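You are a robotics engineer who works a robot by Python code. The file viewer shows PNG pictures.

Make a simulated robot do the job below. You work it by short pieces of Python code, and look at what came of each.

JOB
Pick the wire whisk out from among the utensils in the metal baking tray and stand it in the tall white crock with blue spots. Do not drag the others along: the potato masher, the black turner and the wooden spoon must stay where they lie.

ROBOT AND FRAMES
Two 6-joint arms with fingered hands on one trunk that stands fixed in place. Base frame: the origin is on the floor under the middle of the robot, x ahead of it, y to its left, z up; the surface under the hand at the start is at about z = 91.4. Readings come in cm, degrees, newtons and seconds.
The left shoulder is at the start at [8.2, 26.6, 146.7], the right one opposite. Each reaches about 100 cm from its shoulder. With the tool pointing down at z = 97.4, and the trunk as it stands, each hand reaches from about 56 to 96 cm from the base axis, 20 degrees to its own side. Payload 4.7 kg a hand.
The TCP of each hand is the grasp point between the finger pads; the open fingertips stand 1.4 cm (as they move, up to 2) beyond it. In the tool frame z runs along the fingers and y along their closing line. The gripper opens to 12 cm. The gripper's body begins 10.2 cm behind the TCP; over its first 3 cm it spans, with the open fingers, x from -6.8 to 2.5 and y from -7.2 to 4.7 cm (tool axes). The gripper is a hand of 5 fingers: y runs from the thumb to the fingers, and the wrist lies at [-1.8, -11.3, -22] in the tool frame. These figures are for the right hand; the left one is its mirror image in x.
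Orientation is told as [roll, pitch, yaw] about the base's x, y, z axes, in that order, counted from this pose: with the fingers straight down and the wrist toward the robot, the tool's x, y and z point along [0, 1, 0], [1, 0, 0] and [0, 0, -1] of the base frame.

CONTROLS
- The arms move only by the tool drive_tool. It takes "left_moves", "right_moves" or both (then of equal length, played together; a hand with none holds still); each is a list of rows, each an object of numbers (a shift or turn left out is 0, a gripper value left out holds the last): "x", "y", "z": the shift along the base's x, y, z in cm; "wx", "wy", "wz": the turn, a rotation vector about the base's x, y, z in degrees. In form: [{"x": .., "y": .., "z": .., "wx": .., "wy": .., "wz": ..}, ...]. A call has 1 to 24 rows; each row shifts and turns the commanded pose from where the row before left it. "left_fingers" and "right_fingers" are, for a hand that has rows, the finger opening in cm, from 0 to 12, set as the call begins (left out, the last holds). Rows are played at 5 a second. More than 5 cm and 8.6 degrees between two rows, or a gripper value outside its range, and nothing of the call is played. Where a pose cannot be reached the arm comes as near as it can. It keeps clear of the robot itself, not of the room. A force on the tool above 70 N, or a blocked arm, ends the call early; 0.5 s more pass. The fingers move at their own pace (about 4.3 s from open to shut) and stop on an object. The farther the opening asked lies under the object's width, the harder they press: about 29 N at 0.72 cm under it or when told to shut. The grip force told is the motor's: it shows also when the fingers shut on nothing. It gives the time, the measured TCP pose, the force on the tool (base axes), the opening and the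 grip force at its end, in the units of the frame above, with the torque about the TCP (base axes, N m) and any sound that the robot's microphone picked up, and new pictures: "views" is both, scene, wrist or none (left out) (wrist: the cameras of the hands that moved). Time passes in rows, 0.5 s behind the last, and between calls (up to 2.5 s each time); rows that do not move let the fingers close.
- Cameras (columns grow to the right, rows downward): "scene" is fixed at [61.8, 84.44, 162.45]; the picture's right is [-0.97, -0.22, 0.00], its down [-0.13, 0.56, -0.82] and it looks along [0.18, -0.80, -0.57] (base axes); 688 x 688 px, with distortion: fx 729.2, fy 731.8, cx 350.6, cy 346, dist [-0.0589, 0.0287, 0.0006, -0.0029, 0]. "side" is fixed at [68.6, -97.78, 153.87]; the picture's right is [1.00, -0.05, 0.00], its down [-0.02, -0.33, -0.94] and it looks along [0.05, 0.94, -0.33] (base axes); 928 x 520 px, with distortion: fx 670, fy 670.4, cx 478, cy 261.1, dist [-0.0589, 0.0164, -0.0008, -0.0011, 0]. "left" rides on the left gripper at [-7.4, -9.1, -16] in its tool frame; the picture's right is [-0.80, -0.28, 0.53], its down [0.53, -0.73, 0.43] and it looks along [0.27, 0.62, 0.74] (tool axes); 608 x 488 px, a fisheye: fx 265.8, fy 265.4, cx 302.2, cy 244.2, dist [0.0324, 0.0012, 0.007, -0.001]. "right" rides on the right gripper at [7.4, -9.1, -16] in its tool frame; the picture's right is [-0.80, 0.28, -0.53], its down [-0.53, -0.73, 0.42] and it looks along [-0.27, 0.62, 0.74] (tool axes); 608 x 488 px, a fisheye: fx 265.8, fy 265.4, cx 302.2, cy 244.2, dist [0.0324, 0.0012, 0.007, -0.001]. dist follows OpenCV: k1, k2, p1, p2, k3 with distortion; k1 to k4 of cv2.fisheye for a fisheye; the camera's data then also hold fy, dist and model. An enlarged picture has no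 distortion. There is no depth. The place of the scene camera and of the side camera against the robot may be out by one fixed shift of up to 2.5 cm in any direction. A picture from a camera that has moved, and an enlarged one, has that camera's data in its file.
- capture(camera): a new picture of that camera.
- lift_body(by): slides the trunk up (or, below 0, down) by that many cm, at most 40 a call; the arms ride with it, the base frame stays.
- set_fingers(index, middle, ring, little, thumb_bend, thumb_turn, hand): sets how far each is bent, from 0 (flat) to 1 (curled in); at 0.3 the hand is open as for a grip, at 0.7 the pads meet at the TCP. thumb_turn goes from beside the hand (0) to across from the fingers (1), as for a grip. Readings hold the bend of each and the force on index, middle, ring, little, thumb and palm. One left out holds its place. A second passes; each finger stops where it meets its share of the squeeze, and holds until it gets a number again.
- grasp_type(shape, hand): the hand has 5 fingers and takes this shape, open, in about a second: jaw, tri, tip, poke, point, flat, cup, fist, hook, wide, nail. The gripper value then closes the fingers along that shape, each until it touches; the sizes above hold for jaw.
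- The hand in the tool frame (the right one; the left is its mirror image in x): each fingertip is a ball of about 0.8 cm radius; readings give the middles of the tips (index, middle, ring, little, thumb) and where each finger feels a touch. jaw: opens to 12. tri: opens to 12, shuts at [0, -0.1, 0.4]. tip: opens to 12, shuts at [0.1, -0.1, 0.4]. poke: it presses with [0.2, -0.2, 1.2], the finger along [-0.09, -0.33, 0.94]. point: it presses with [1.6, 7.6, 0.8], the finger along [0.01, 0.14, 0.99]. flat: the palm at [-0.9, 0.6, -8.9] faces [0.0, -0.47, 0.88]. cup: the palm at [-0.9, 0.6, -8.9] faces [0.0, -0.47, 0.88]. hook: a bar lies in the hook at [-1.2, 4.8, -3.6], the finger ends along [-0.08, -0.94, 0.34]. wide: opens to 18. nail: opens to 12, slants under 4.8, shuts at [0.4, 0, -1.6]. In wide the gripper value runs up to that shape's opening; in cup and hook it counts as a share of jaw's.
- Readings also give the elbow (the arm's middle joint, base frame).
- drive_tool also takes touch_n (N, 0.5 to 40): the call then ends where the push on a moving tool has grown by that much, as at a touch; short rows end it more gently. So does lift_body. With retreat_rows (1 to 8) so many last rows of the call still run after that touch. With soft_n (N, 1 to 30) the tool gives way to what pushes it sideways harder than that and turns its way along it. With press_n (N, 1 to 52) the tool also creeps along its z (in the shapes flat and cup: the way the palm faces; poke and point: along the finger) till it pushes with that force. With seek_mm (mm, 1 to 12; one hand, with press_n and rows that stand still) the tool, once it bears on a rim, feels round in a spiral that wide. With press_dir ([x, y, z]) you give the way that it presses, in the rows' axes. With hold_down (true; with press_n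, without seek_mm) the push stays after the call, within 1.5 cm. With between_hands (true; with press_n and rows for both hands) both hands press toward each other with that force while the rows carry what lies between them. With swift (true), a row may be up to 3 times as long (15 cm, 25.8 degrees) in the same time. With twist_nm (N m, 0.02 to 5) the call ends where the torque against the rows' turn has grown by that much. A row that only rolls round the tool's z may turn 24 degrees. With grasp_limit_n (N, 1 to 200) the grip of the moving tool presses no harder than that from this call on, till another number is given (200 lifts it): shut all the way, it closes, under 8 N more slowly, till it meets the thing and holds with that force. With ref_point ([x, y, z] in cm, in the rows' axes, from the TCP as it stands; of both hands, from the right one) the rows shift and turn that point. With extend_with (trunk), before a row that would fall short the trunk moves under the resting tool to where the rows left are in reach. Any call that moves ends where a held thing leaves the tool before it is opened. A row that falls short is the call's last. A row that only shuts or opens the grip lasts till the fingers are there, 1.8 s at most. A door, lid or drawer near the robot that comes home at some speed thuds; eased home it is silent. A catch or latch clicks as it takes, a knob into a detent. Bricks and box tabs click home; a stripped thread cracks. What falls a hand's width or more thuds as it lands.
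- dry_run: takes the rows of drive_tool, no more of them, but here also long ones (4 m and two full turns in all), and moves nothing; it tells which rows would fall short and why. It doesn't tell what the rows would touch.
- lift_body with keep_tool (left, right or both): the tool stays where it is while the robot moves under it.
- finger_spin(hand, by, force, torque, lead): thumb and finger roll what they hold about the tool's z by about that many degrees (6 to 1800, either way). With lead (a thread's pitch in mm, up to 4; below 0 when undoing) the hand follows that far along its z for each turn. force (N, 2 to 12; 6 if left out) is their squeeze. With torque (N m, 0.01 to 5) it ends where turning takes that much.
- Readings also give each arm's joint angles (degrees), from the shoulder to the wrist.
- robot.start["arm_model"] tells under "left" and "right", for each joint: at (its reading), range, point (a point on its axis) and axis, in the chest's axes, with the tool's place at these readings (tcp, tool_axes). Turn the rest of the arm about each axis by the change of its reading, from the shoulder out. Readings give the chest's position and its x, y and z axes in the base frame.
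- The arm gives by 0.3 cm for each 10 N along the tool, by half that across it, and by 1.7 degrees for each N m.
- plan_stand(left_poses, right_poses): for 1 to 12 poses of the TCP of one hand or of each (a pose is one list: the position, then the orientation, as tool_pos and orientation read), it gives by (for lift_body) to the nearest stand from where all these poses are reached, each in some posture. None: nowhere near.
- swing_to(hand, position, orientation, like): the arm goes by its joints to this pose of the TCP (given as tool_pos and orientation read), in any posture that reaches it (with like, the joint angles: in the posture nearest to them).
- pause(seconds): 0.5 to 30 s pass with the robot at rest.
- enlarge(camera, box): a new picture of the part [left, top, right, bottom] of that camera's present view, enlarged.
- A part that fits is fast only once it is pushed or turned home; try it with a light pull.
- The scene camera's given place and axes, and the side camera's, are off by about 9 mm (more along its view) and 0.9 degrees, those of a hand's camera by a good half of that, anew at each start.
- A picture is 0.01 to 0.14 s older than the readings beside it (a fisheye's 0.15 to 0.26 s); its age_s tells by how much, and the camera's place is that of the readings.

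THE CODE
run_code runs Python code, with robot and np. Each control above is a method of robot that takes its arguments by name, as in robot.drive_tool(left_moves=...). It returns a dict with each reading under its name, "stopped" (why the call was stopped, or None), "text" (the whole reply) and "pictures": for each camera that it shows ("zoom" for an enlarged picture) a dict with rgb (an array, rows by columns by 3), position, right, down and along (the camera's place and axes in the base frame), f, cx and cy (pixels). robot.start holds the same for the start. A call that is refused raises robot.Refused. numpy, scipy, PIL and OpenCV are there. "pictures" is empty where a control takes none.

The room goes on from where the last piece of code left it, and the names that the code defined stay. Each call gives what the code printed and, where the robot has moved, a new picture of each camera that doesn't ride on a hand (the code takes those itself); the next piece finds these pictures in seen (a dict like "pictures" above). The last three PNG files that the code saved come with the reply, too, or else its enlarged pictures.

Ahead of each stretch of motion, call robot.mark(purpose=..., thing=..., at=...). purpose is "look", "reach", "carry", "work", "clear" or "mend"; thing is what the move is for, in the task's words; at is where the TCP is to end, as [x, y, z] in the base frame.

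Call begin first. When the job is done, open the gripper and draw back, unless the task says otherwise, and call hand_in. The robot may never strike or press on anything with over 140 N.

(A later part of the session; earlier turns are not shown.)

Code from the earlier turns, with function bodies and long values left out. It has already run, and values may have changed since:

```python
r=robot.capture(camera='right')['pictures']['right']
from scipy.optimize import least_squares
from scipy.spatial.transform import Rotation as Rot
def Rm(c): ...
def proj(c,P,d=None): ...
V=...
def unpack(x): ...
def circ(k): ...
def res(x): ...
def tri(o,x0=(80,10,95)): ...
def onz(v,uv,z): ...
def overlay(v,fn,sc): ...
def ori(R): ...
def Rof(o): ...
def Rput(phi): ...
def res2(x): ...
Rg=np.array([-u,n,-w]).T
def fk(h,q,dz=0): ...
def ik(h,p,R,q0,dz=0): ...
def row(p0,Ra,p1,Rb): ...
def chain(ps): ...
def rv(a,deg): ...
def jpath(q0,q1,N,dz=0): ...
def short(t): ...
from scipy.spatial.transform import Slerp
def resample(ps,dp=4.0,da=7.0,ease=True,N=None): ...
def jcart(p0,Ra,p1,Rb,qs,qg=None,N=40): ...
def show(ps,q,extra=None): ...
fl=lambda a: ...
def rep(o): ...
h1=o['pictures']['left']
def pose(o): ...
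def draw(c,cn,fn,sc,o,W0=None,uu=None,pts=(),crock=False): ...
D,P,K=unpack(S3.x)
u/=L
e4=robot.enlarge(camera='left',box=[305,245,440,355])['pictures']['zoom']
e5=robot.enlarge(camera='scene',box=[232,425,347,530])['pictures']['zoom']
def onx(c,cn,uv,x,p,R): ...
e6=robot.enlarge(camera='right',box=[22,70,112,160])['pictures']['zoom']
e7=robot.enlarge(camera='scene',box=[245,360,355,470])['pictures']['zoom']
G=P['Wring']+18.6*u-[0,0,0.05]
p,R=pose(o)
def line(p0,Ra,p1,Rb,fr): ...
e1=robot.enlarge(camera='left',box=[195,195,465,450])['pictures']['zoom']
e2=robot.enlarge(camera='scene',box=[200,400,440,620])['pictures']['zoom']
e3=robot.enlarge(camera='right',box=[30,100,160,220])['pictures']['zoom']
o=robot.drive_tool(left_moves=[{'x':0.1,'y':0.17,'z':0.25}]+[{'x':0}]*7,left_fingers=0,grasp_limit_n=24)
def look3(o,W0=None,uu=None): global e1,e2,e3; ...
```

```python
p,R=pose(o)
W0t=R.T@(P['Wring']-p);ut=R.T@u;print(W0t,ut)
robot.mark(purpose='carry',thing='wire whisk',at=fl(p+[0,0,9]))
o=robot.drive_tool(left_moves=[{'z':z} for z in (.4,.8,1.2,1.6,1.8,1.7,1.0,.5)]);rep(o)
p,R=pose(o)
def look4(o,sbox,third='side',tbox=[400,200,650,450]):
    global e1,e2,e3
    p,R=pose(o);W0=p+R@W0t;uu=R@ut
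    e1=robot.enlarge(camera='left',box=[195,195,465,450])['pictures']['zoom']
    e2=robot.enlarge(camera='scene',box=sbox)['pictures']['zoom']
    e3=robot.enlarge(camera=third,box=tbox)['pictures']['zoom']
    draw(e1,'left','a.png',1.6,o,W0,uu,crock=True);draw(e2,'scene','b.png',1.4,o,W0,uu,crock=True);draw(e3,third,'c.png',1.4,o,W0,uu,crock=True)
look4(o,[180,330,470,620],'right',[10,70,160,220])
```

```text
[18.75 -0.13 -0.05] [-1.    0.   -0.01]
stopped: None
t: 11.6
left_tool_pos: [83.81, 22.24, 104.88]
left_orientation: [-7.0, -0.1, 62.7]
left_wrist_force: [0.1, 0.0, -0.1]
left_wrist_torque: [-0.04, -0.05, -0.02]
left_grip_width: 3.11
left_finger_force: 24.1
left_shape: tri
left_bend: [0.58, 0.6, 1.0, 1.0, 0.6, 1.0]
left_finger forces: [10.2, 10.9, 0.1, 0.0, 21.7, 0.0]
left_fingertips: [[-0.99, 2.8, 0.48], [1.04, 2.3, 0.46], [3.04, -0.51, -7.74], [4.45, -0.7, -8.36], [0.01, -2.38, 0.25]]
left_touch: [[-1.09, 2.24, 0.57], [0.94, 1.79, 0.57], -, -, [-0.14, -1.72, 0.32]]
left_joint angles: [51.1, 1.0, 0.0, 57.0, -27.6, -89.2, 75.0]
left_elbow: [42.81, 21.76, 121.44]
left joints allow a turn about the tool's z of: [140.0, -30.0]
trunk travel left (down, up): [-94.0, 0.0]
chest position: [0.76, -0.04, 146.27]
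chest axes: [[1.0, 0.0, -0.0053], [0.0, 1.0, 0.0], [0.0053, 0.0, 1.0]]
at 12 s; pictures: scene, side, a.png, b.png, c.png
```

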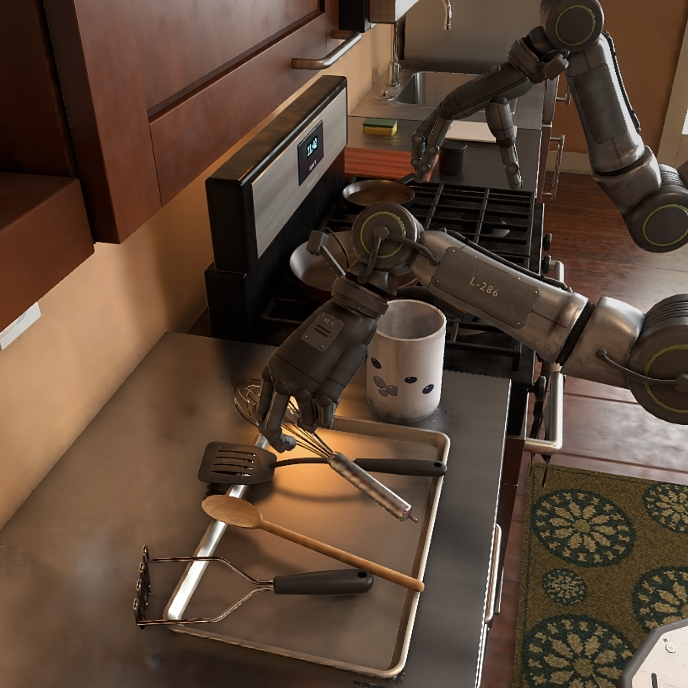

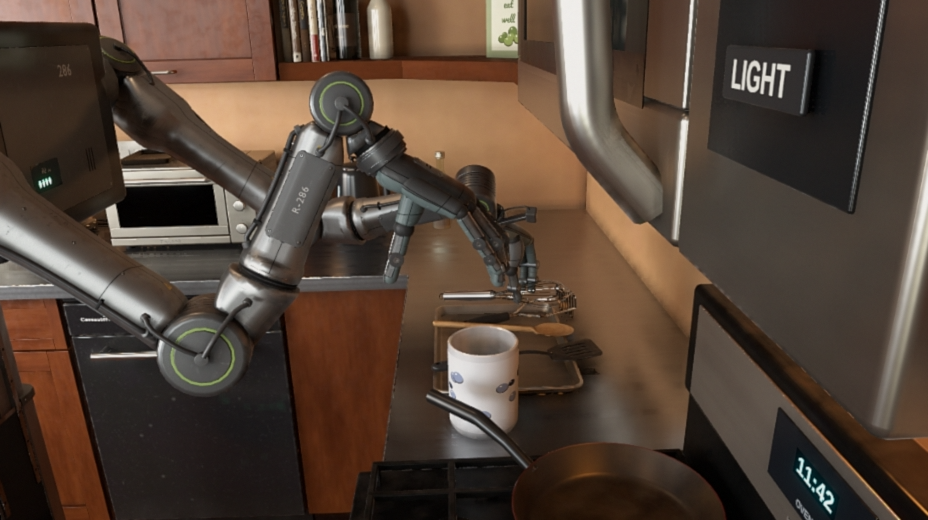

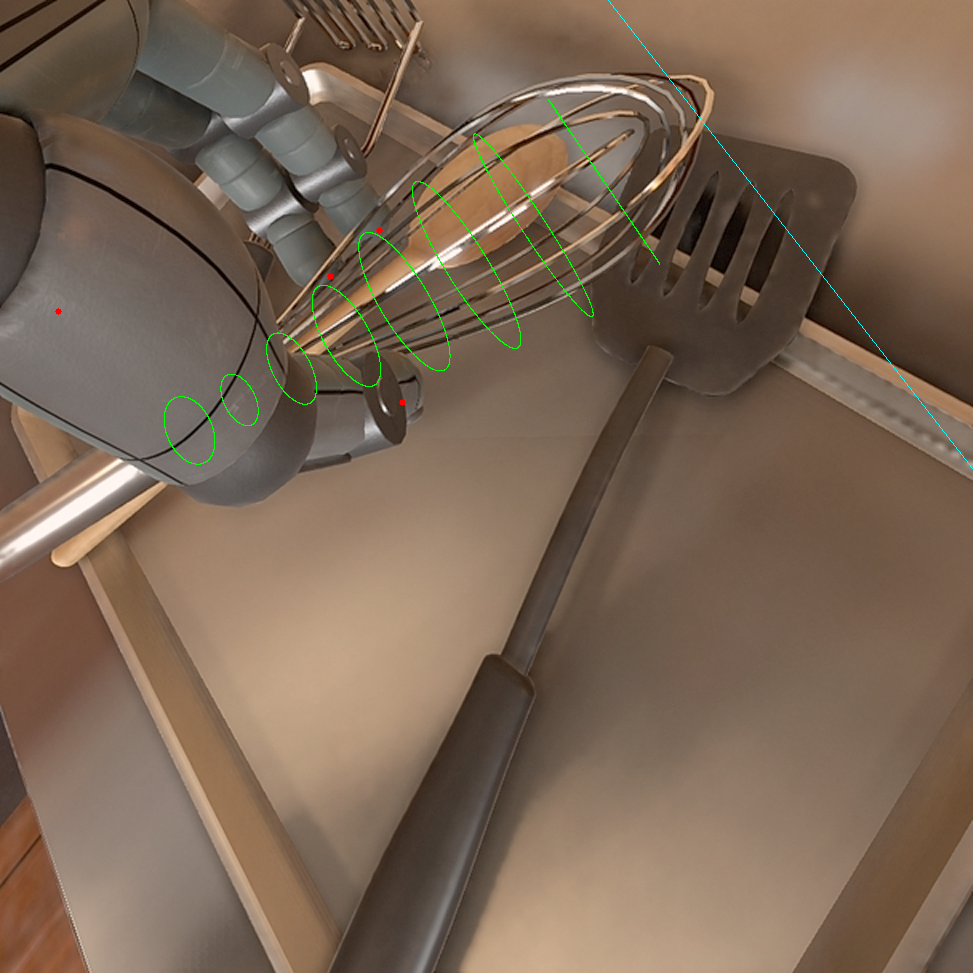

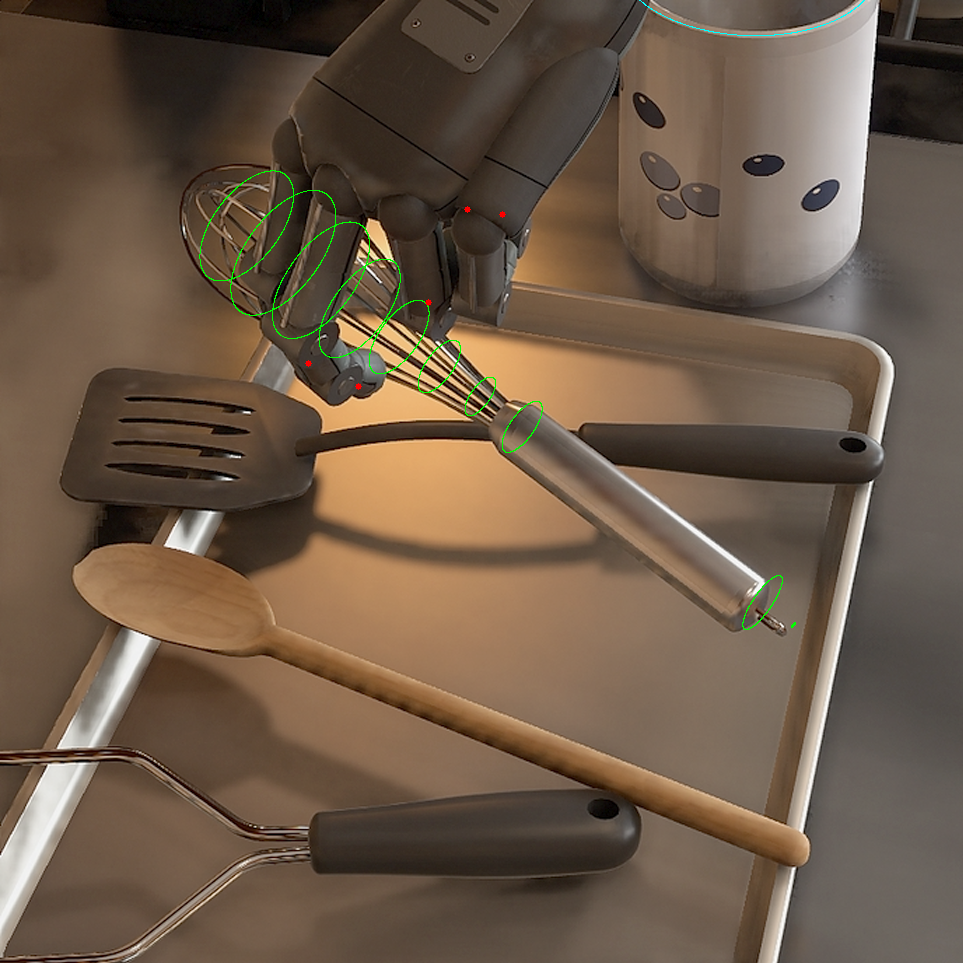

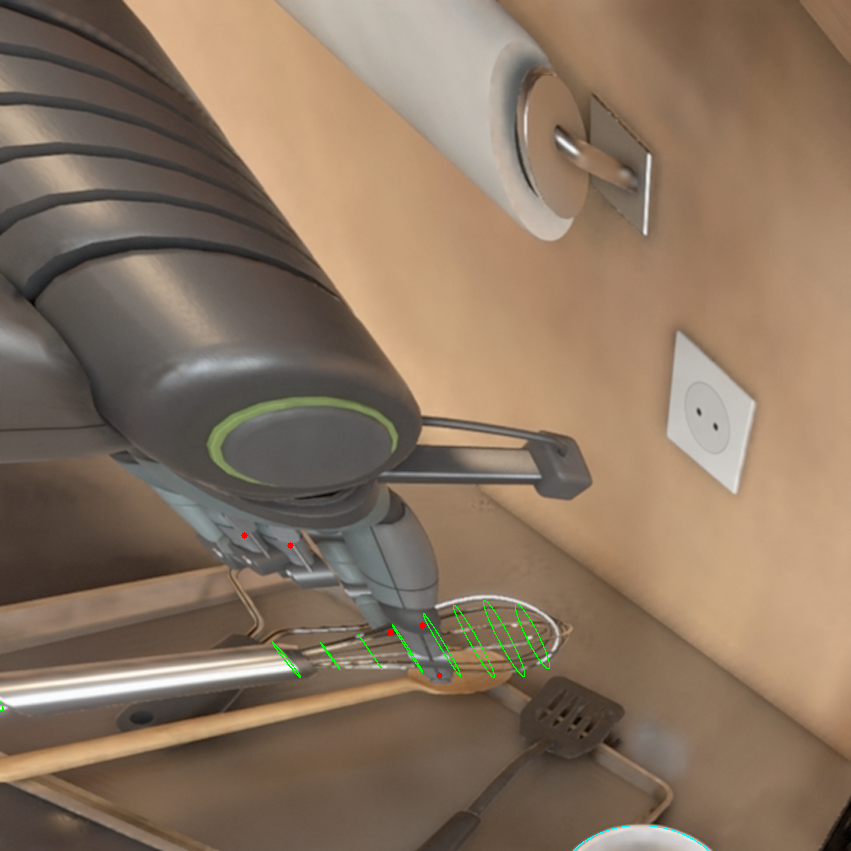

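```python
p,R=pose(o);q=np.array(o['left_joint angles'])
W0t=np.array([18.7,-0.1,0.35]);ut=np.array([0,-0.05,-0.1])-W0t;ut/=np.linalg.norm(ut)
def putpose(phi,lean,ztip,rho=0.1):
    Rp=Rput(phi);d=Rp@np.array([0,0.28,-0.96]);d/=np.linalg.norm(d)
    ud=np.array([0,0,1.])*np.cos(np.radians(lean))+d*np.sin(np.radians(lean))
    a=np.cross(Rp@ut,ud);Rp=Rot.from_rotvec(a/np.linalg.norm(a)*np.arcsin(np.linalg.norm(a))).as_matrix()@Rp
    return np.r_[K[:2],ztip]+rho*d-Rp@W0t,Rp,d
for phi in (-80,-85,-90):
    A,RA,d=putpose(phi,11,110.5);B,_,_=putpose(phi,11,91.5)
    ps=resample(jcart(p,R,A,RA,q,[30,0,0,94,50,-45,50]),ease=False,N=10)+[(A+(B-A)*t,RA) for t in (.25,.5,.75,1)]+[(B+d*5+[0,0,1],RA),(B+d*10+[0,0,6],RA)]
    print(phi,A,B,ik('left',B,RA,[30,0,0,70,80,-40,10]),short(robot.dry_run(left_moves=chain(ps))['text']))
A,RA,d=putpose(-85,11,110.5)
path=resample(jcart(p,R,A,RA,q,[30,0,0,94,50,-45,50]),3.2,6.0)
print(len(path));show(path,q,[W0t,W0t+28.6*ut])
```

```text
-80 [ 75.21   1.7  128.88] [ 75.21   1.7  109.88] (array([ 24.73,  -0.31,   0.  ,  66.21, 101.05, -35.86,  -0.27]), np.float64(3.5889049389639934e-14)) every row is in reach
-85 [ 75.52   1.65 128.88] [ 75.52   1.65 109.88] (array([ 27.78,   1.51,   0.  ,  61.2 , 104.35, -41.25,  -2.05]), np.float64(2.2777980575299906e-14)) every row is in reach
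-90 [ 75.82   1.57 128.88] [ 75.82   1.57 109.88] (array([ 31.26,   3.08,   0.  ,  55.17, 107.42, -46.93,  -4.24]), np.float64(7.0482487614519356e-12)) every row is in reach
21
[ 83.81  22.24 104.88] [-7. -0. 63.] q [ 52.   1.  54. -27. -88.  76.] 0.0 wr [ 75.  14. 127.] cam [ 84.  12. 122.] [ 67.  31. 102.] [ 92.  18. 106.]
[ 83.91  21.57 104.64] [-8.  1. 61.] q [ 52.   1.  55. -26. -87.  75.] 0.0 wr [ 74.  14. 126.] cam [ 84.  11. 122.] [ 68.  30. 102.] [ 92.  17. 106.]
[ 84.1   20.11 104.23] [-10.   4.  59.] q [ 51.   1.  56. -22. -85.  74.] 0.0 wr [ 74.  15. 126.] cam [ 84.  11. 122.] [ 68.  29. 101.] [ 92.  15. 106.]
[ 84.29  18.12 103.91] [-14.   7.  55.] q [ 50.   1.  58. -17. -83.  73.] 0.0 wr [ 74.  15. 126.] cam [ 83.  11. 122.] [69. 28. 99.] [ 92.  13. 107.]
[ 84.42  16.12 103.86] [-18.  10.  51.] q [ 49.   2.  60. -12. -81.  71.] 0.0 wr [ 73.  16. 126.] cam [ 82.  10. 123.] [70. 26. 98.] [ 92.  11. 107.]
[ 84.47  14.13 104.07] [-22.  12.  47.] q [ 48.   2.  62.  -6. -78.  69.] 0.0 wr [ 73.  16. 126.] cam [ 82.  10. 123.] [71. 25. 97.] [ 92.   9. 108.]
[ 84.44  12.17 104.54] [-27.  14.  43.] q [ 47.   2.  63.  -1. -76.  68.] 0.0 wr [ 72.  16. 126.] cam [ 81.  10. 124.] [72. 23. 96.] [ 91.   7. 109.]
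[ 84.32  10.28 105.28] [-32.  16.  38.] q [ 46.   2.  65.   4. -73.  66.] 0.0 wr [ 71.  17. 125.] cam [ 80.   9. 125.] [72. 21. 96.] [ 91.   5. 111.]
[ 84.12   8.48 106.26] [-37.  17.  34.] q [ 44.   2.  67.   9. -71.  65.] 0.0 wr [ 71.  17. 125.] cam [ 79.   9. 125.] [73. 19. 95.] [ 90.   3. 112.]
[ 83.82   6.8  107.49] [-43.  17.  30.] q [ 43.   2.  69.  14. -68.  63.] 0.0 wr [ 70.  18. 125.] cam [ 78.  10. 126.] [74. 17. 95.] [ 89.   2. 114.]
[ 83.42   5.28 108.96] [-48.  17.  26.] q [ 42.   2.  71.  20. -66.  61.] 0.0 wr [ 70.  18. 125.] cam [ 77.  10. 127.] [74. 14. 95.] [ 88.   1. 116.]
[ 82.93   3.93 110.63] [-54.  17.  22.] q [ 41.   2.  73.  25. -64.  60.] 0.0 wr [ 69.  19. 125.] cam [ 76.  10. 128.] [75. 12. 96.] [ 87.  -0. 118.]
[ 82.34   2.77 112.49] [-60.  16.  19.] q [ 40.   3.  75.  30. -61.  58.] 0.0 wr [ 68.  19. 125.] cam [ 75.  11. 129.] [75. 10. 97.] [ 86.  -1. 121.]
[ 81.65   1.82 114.51] [-65.  14.  15.] q [ 39.   3.  77.  36. -59.  56.] 0.0 wr [ 67.  19. 125.] cam [ 73.  11. 130.] [75.  8. 98.] [ 85.  -1. 123.]
[ 80.87   1.12 116.68] [-71.  13.  13.] q [ 38.   3.  79.  41. -56.  55.] 0.0 wr [ 67.  20. 125.] cam [ 72.  12. 131.] [76.  6. 99.] [ 84.  -1. 126.]
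[ 79.99   0.67 118.96] [-77.  11.  10.] q [ 36.   3.  81.  47. -53.  53.] 0.0 wr [ 66.  20. 124.] cam [ 71.  13. 131.] [ 76.   4. 101.] [ 82.  -1. 128.]
[ 79.02   0.48 121.33] [-82.   9.   8.] q [ 35.   3.  83.  52. -51.  51.] 0.0 wr [ 65.  21. 124.] cam [ 69.  14. 132.] [ 76.   2. 103.] [ 81.  -0. 131.]
[ 77.97   0.56 123.75] [-88.   7.   7.] q [ 34.   3.  85.  58. -48.  49.] 0.0 wr [ 64.  21. 124.] cam [ 68.  15. 133.] [ 76.   1. 105.] [ 79.   1. 134.]
[ 76.84   0.93 126.2 ] [-93.   5.   6.] q [ 33.   3.  87.  64. -45.  47.] 0.0 wr [ 63.  22. 124.] cam [ 67.  16. 134.] [ 75.  -1. 108.] [ 78.   2. 136.]
[ 75.95   1.38 128.03] [-97.   4.   5.] q [ 32.   4.  88.  68. -43.  46.] 0.0 wr [ 63.  22. 124.] cam [ 66.  17. 134.] [ 75.  -1. 110.] [ 76.   3. 138.]
[ 75.52   1.65 128.88] [-99.   3.   5.] q [ 31.   4.  89.  70. -42.  45.] 0.0 wr [ 62.  22. 124.] cam [ 65.  18. 134.] [ 75.  -2. 110.] [ 76.   4. 139.]
at 12 s; pictures: scene, side
```

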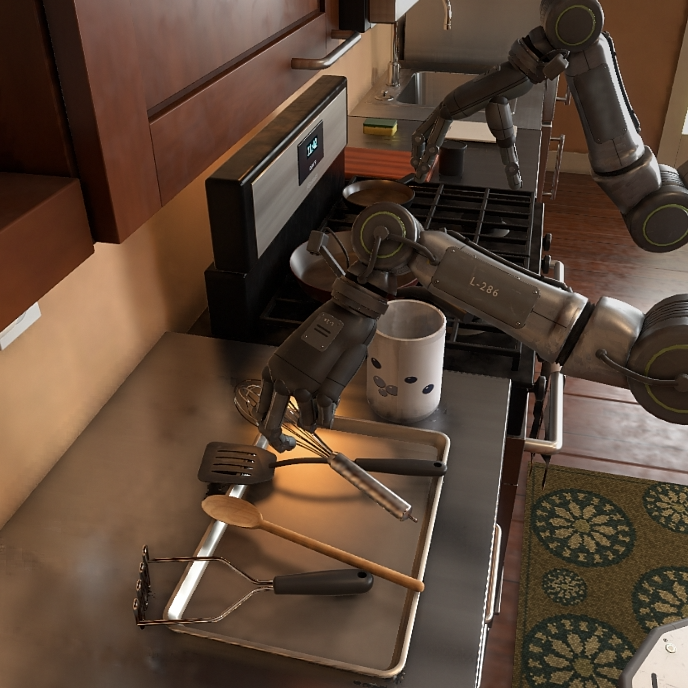

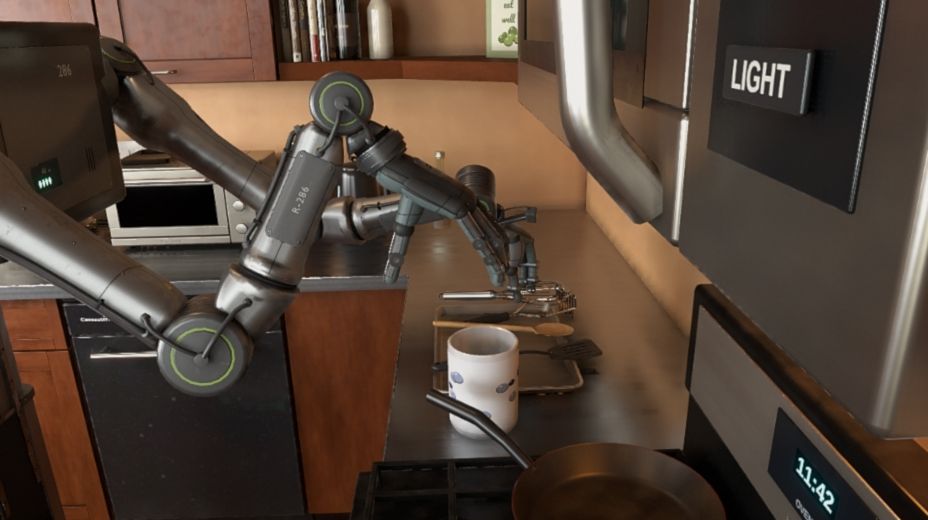

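```python
A,RA,d=putpose(-83,11,110.5)
T0=p+R@W0t;T1=A+RA@W0t
sl=Slerp([0,1],Rot.from_matrix([R,RA]))
ps=[]
for t in np.linspace(0,1,61):
    Rt=sl(t).as_matrix();T=T0+(T1-T0)*t
    T[2]=T0[2]+(T1[2]-T0[2])*(1-(1-t)**2)+2.0*np.sin(np.pi*t**2)
    ps.append((T-Rt@W0t,Rt))
path=resample(ps,3.2,6.0);print(len(path));show(path,q,[W0t,W0t+28.6*ut])
print(short(robot.dry_run(left_moves=chain(path))['text']))
V['r2']=(r,'right',2)
for z in (140,143,146,149): print(onz('s',(330,62),z),onz('s',(358,36),z),onz('s',(293,63),z))
```

```text
21
[ 83.81  22.24 104.88] [-7. -0. 63.] q [ 52.   1.  54. -27. -88.  76.] 0.0 wr [ 75.  14. 127.] cam [ 84.  12. 122.] [ 67.  31. 102.] [ 92.  18. 106.]
[ 83.79  21.52 105.66] [-8.  1. 62.] q [ 52.   1.  57. -26. -88.  75.] 0.0 wr [ 74.  14. 127.] cam [ 84.  11. 123.] [ 67.  30. 103.] [ 92.  17. 107.]
[ 83.71  19.99 107.35] [-12.   2.  60.] q [ 51.   1.  62. -24. -89.  74.] 0.0 wr [ 73.  14. 129.] cam [ 83.  11. 125.] [ 68.  29. 103.] [ 92.  15. 110.]
[ 83.53  18.01 109.65] [-16.   5.  58.] q [ 49.   1.  68. -20. -90.  73.] 0.0 wr [ 72.  14. 131.] cam [ 82.  10. 128.] [ 68.  27. 104.] [ 92.  13. 113.]
[ 83.27  16.11 111.98] [-21.   7.  55.] q [ 48.   1.  74. -16. -91.  73.] 0.0 wr [ 70.  14. 133.] cam [ 80.  10. 131.] [ 69.  25. 105.] [ 91.  11. 116.]
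[ 82.93  14.35 114.27] [-26.   9.  52.] q [ 48.   1.  79. -12. -91.  73.] 0.0 wr [ 69.  15. 135.] cam [ 79.  10. 133.] [ 69.  23. 106.] [ 90.  10. 119.]
[ 82.52  12.73 116.49] [-31.  10.  49.] q [ 47.   1.  83.  -8. -91.  73.] 0.0 wr [ 67.  15. 136.] cam [ 77.  10. 135.] [ 69.  22. 107.] [ 89.   8. 122.]
[ 82.06  11.24 118.64] [-36.  11.  46.] q [ 46.   1.  87.  -3. -90.  74.] 0.0 wr [ 66.  16. 137.] cam [ 76.  10. 137.] [ 70.  20. 107.] [ 88.   7. 125.]
[ 81.55   9.89 120.69] [-42.  12.  42.] q [ 45.   2.  90.   1. -89.  75.] 0.0 wr [ 65.  16. 138.] cam [ 74.  10. 139.] [ 70.  18. 108.] [ 87.   6. 127.]
[ 81.     8.66 122.62] [-47.  13.  39.] q [ 44.   2.  93.   6. -87.  76.] 0.0 wr [ 64.  17. 139.] cam [ 73.  11. 141.] [ 71.  16. 109.] [ 86.   5. 130.]
[ 80.42   7.56 124.41] [-52.  13.  36.] q [ 44.   3.  96.  10. -85.  77.] 0.0 wr [ 63.  18. 139.] cam [ 71.  11. 142.] [ 71.  15. 110.] [ 85.   4. 132.]
[ 79.82   6.57 126.03] [-58.  14.  32.] q [ 42.   3.  98.  15. -82.  78.] 0.0 wr [ 62.  19. 139.] cam [ 70.  12. 143.] [ 71.  13. 110.] [ 84.   3. 134.]
[ 79.2    5.7  127.44] [-63.  13.  29.] q [ 41.   4.  99.  19. -78.  78.] 0.0 wr [ 61.  19. 138.] cam [ 69.  13. 143.] [ 72.  11. 111.] [ 83.   3. 136.]
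[ 78.59   4.92 128.61] [-69.  13.  25.] q [ 40.   4. 100.  23. -74.  78.] 0.0 wr [ 61.  20. 137.] cam [ 68.  13. 143.] [ 72.   9. 112.] [ 82.   3. 138.]
[ 77.98   4.23 129.5 ] [-74.  12.  22.] q [ 38.   4. 101.  28. -69.  77.] 0.0 wr [ 60.  21. 136.] cam [ 67.  14. 143.] [ 73.   7. 112.] [ 81.   3. 139.]
[ 77.39   3.62 130.07] [-79.  11.  18.] q [ 37.   4. 100.  33. -63.  75.] 0.0 wr [ 60.  21. 135.] cam [ 66.  15. 142.] [ 73.   6. 112.] [ 80.   3. 140.]
[ 76.84   3.07 130.31] [-84.   9.  15.] q [ 35.   4.  99.  38. -57.  72.] 0.0 wr [ 60.  21. 133.] cam [ 66.  16. 141.] [ 73.   4. 112.] [ 78.   3. 140.]
[ 76.32   2.58 130.19] [-89.   7.  12.] q [ 33.   4.  98.  45. -52.  67.] 0.0 wr [ 60.  22. 130.] cam [ 65.  16. 139.] [ 74.   2. 112.] [ 77.   3. 140.]
[ 75.85   2.14 129.73] [-94.   5.  10.] q [ 32.   3.  95.  54. -46.  59.] 0.0 wr [ 61.  22. 127.] cam [ 65.  17. 137.] [ 74.   0. 111.] [ 77.   3. 140.]
[ 75.53   1.82 129.18] [-98.   4.   8.] q [ 31.   3.  92.  63. -43.  52.] 0.0 wr [ 61.  22. 125.] cam [ 65.  17. 135.] [ 75.  -1. 111.] [ 76.   4. 139.]
[ 75.4    1.67 128.88] [-99.   3.   7.] q [ 31.   3.  91.  67. -41.  48.] 0.0 wr [ 61.  22. 124.] cam [ 65.  17. 134.] [ 75.  -2. 110.] [ 76.   4. 139.]
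every row is in reach
[ 87.09  -8.69 140.  ] [ 87.21 -24.95 140.  ] [ 91.57  -7.13 140.  ]
[ 83.68   3.71 143.  ] [ 83.79 -10.39 143.  ] [ 87.57   5.06 143.  ]
[ 80.27  16.11 146.  ] [ 80.36   4.16 146.  ] [ 83.57  17.26 146.  ]
[ 76.86  28.52 149.  ] [ 76.94  18.72 149.  ] [ 79.57  29.46 149.  ]
at 12 s; pictures: scene, side
```

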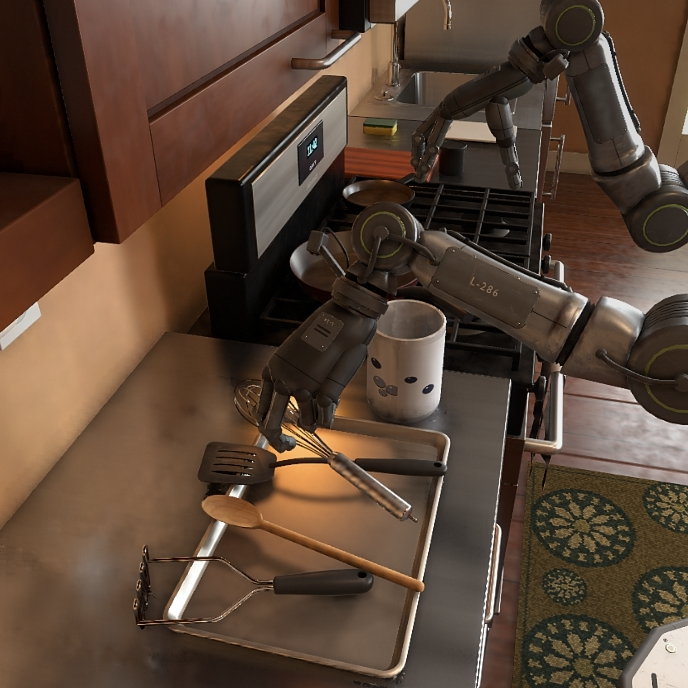

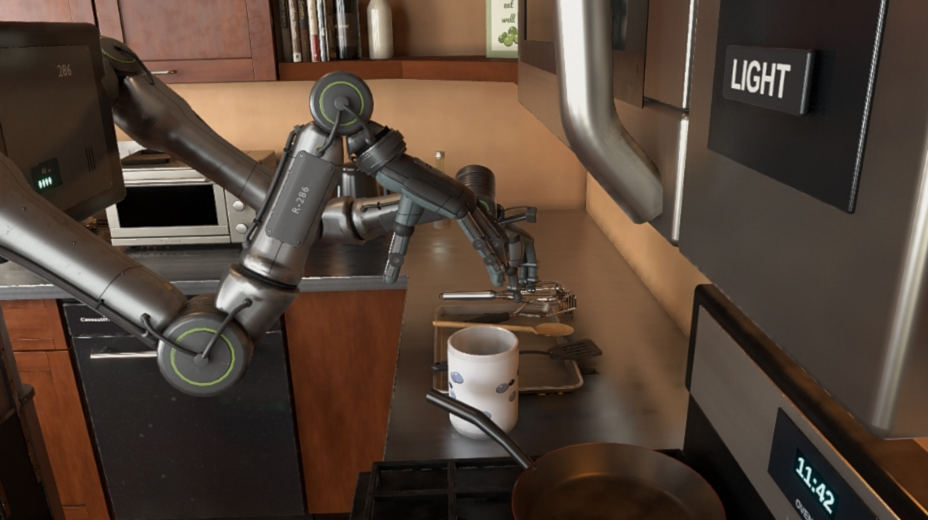

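```python
ps=[]
for t in np.linspace(0,1,61):
    Rt=sl(t).as_matrix();T=T0+(T1-T0)*t
    T[2]=T0[2]+(T1[2]-T0[2])*(1-(1-t)**2)+1.0*np.sin(np.pi*t**2);T[0]-=2.5*np.sin(np.pi*t)
    ps.append((T-Rt@W0t,Rt))
path=resample(ps,3.2,6.0)
dr=short(robot.dry_run(left_moves=chain(path))['text']);print(dr,len(path))
assert dr.startswith('every')
B,_,_=putpose(-83,11,92.1)
robot.mark(purpose='carry',thing='wire whisk',at=fl(B))
o=robot.drive_tool(left_moves=chain(path));rep(o);print(A,ori(RA))
e1=robot.capture(camera='right')['pictures']['right']
e2=robot.enlarge(camera='scene',box=[260,90,580,430])['pictures']['zoom']
e3=robot.enlarge(camera='side',box=[340,130,660,450])['pictures']['zoom']
p,R=pose(o)
draw(e1,'right','a.png',2,o,p+R@W0t,R@ut,crock=True);draw(e2,'scene','b.png',1.5,o,p+R@W0t,R@ut,crock=True);draw(e3,'side','c.png',1.5,o,p+R@W0t,R@ut,crock=True)
```

```text
every row is in reach 21
stopped: None
t: 16.1
left_tool_pos: [75.28, 1.75, 128.79]
left_orientation: [-99.3, 2.9, 6.7]
left_wrist_force: [0.0, -0.2, 0.3]
left_wrist_torque: [0.03, 0.01, -0.02]
left_grip_width: 3.1
left_finger_force: 24.0
left_shape: tri
left_bend: [0.58, 0.61, 1.0, 1.0, 0.6, 1.0]
left_finger forces: [10.0, 12.5, 0.0, 0.0, 22.6, 0.0]
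left_fingertips: [[-0.99, 2.8, 0.48], [1.11, 2.3, 0.39], [3.04, -0.51, -7.74], [4.45, -0.7, -8.36], [0.01, -2.38, 0.25]]
left_touch: [[-1.13, 2.09, 0.68], [0.89, 1.84, 0.48], -, -, [-0.12, -1.81, 0.31]]
left_joint angles: [29.8, 2.7, 0.0, 92.1, 66.3, -41.8, 48.4]
left_elbow: [31.33, 26.2, 110.84]
left joints allow a turn about the tool's z of: [100.0, -160.0]
trunk travel left (down, up): [-94.0, 0.0]
chest position: [0.65, 0.0, 146.37]
chest axes: [[1.0, 0.0, -0.0048], [0.0, 1.0, -0.0001], [0.0048, 0.0001, 1.0]]
[ 75.4    1.67 128.88] [-99.19   2.91   6.72]
at 16 s; pictures: scene, side, a.png, b.png, c.png
```

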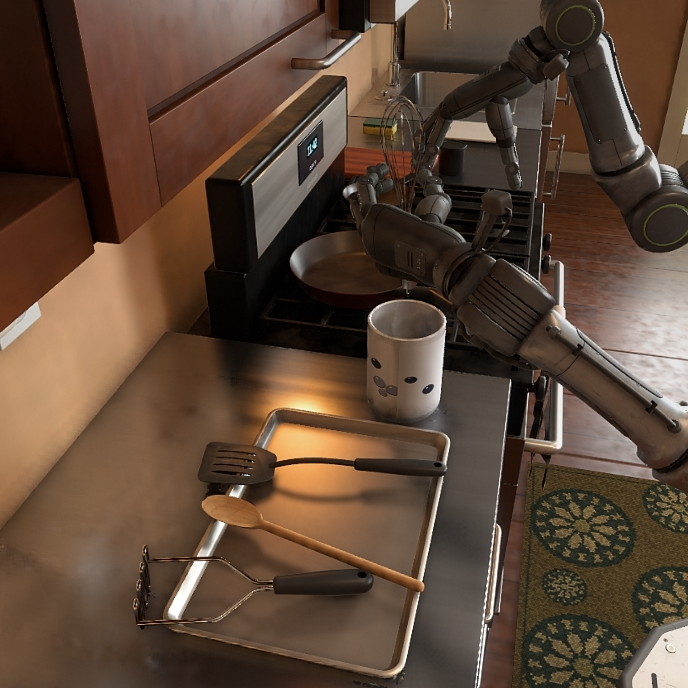

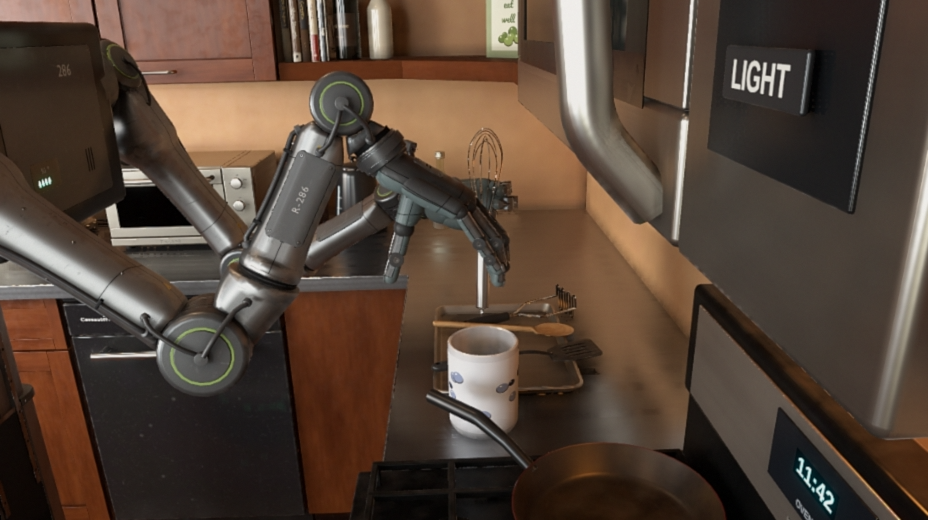

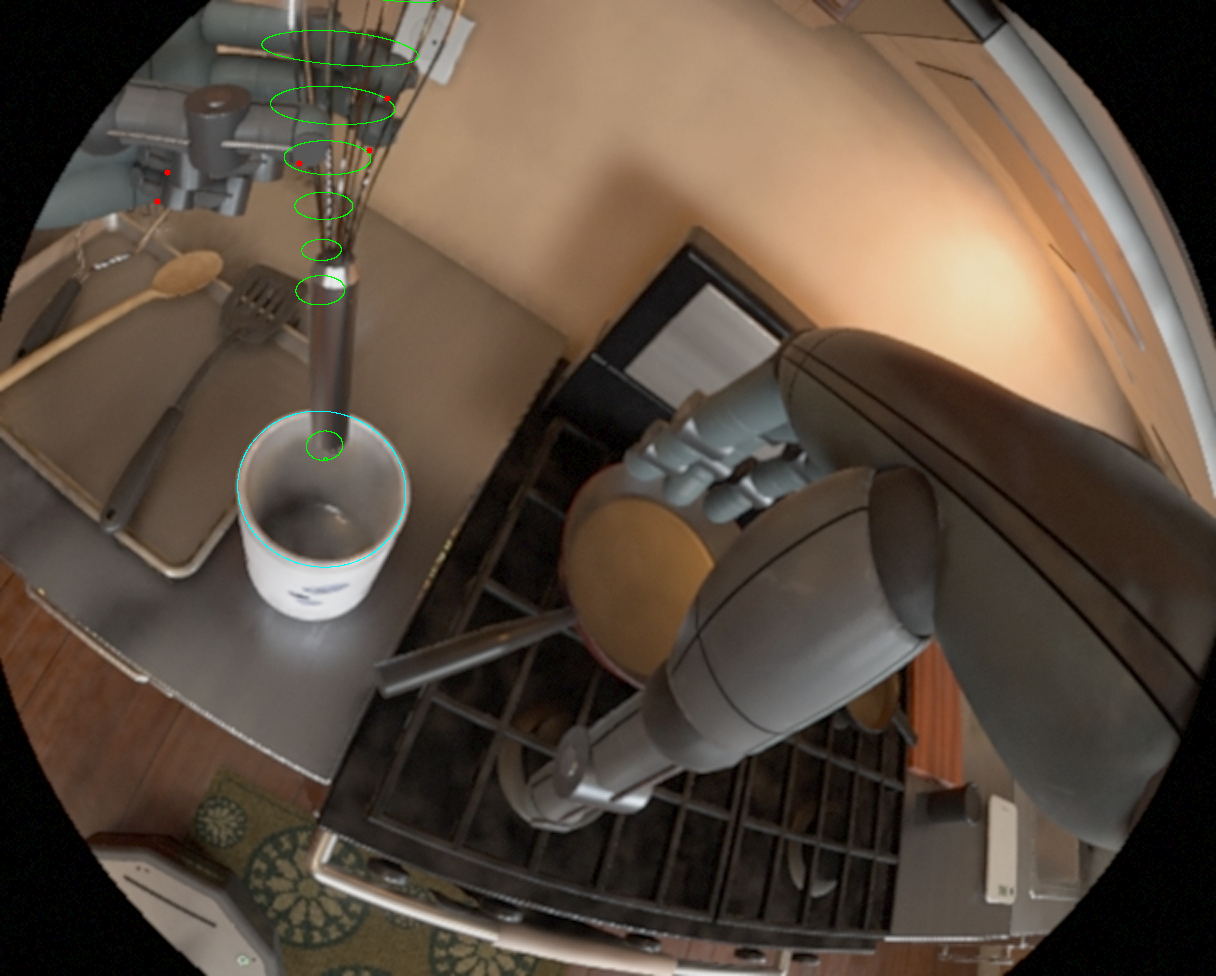

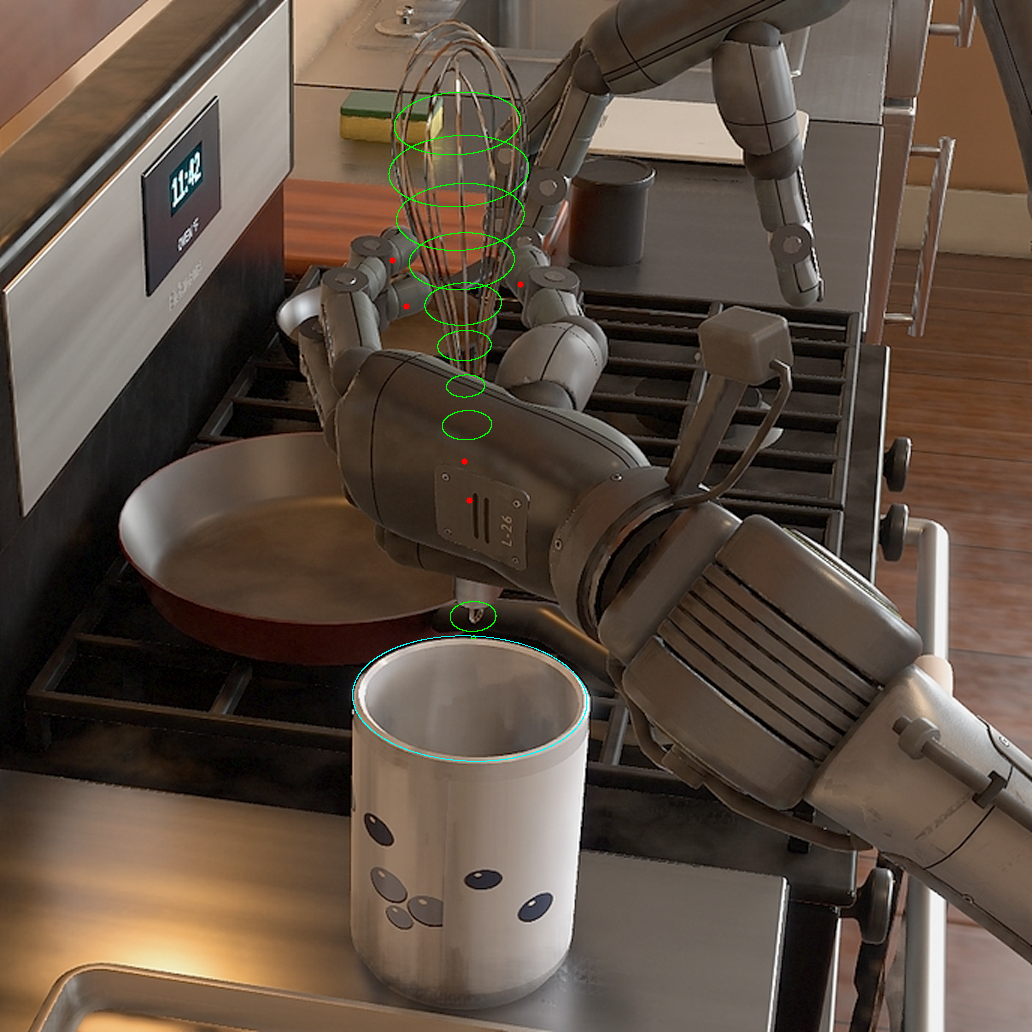

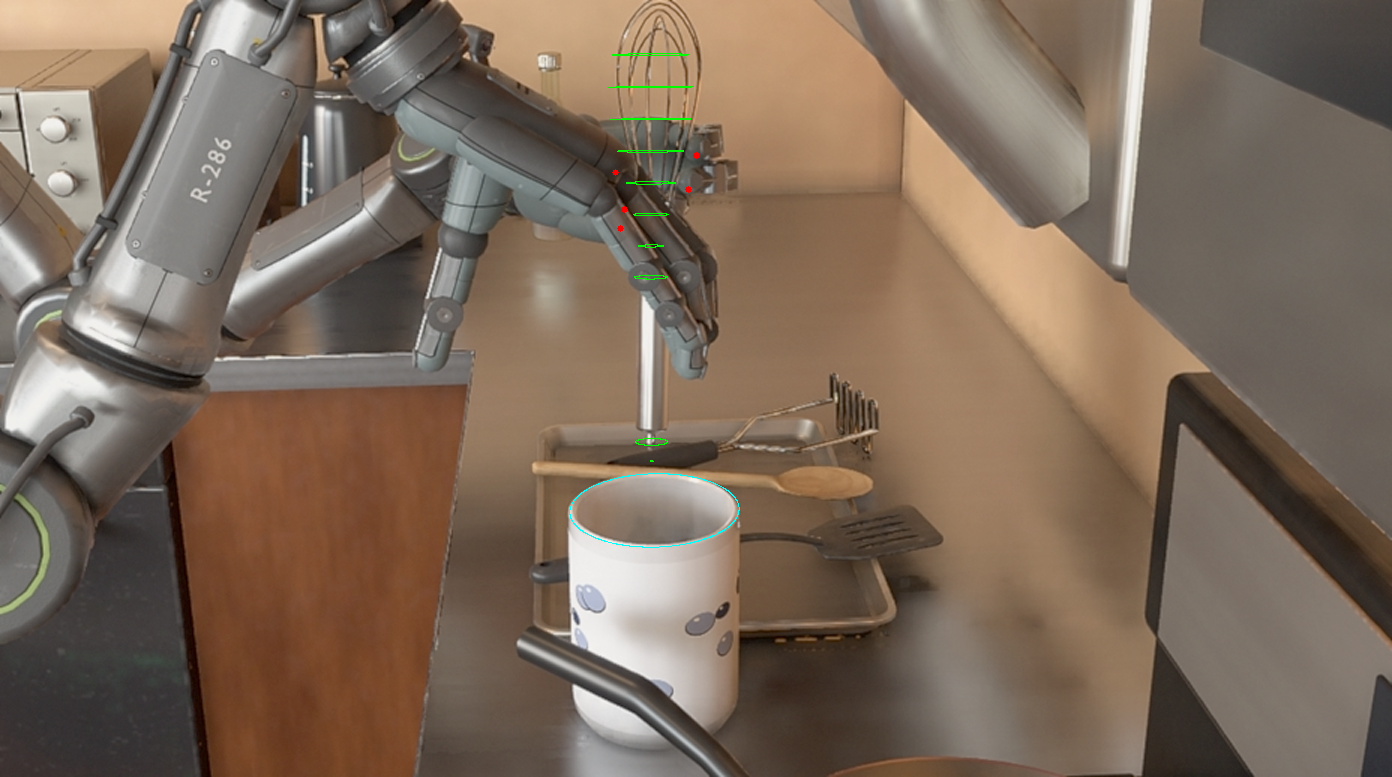

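```python
f2,f3=e2,e3
f0=robot.enlarge(camera='left',box=[195,195,465,450])['pictures']['zoom']
f1=robot.enlarge(camera='right',box=[70,30,230,190])['pictures']['zoom']
f4=robot.enlarge(camera='right',box=[110,170,220,290])['pictures']['zoom']
draw(f0,'left','a.png',1.6,o,p+R@W0t,R@ut);draw(f1,'right','b.png',2,o,pts=[p+R@(W0t+s*ut) for s in (0,1.25,12.43)]);draw(f4,'right','c.png',1.5,o,pts=[p+R@(W0t+s*ut) for s in (0,1.25,12.43)],crock=True)
print(f1['position'],r['position'],f1['along'],r['along'])
```

```text
[ 60.13  -8.32 139.11] [ 60.1   -8.09 139.01] [ 0.62 -0.27 -0.74] [ 0.62 -0.27 -0.74]
at 16 s; pictures: a.png, b.png, c.png
```

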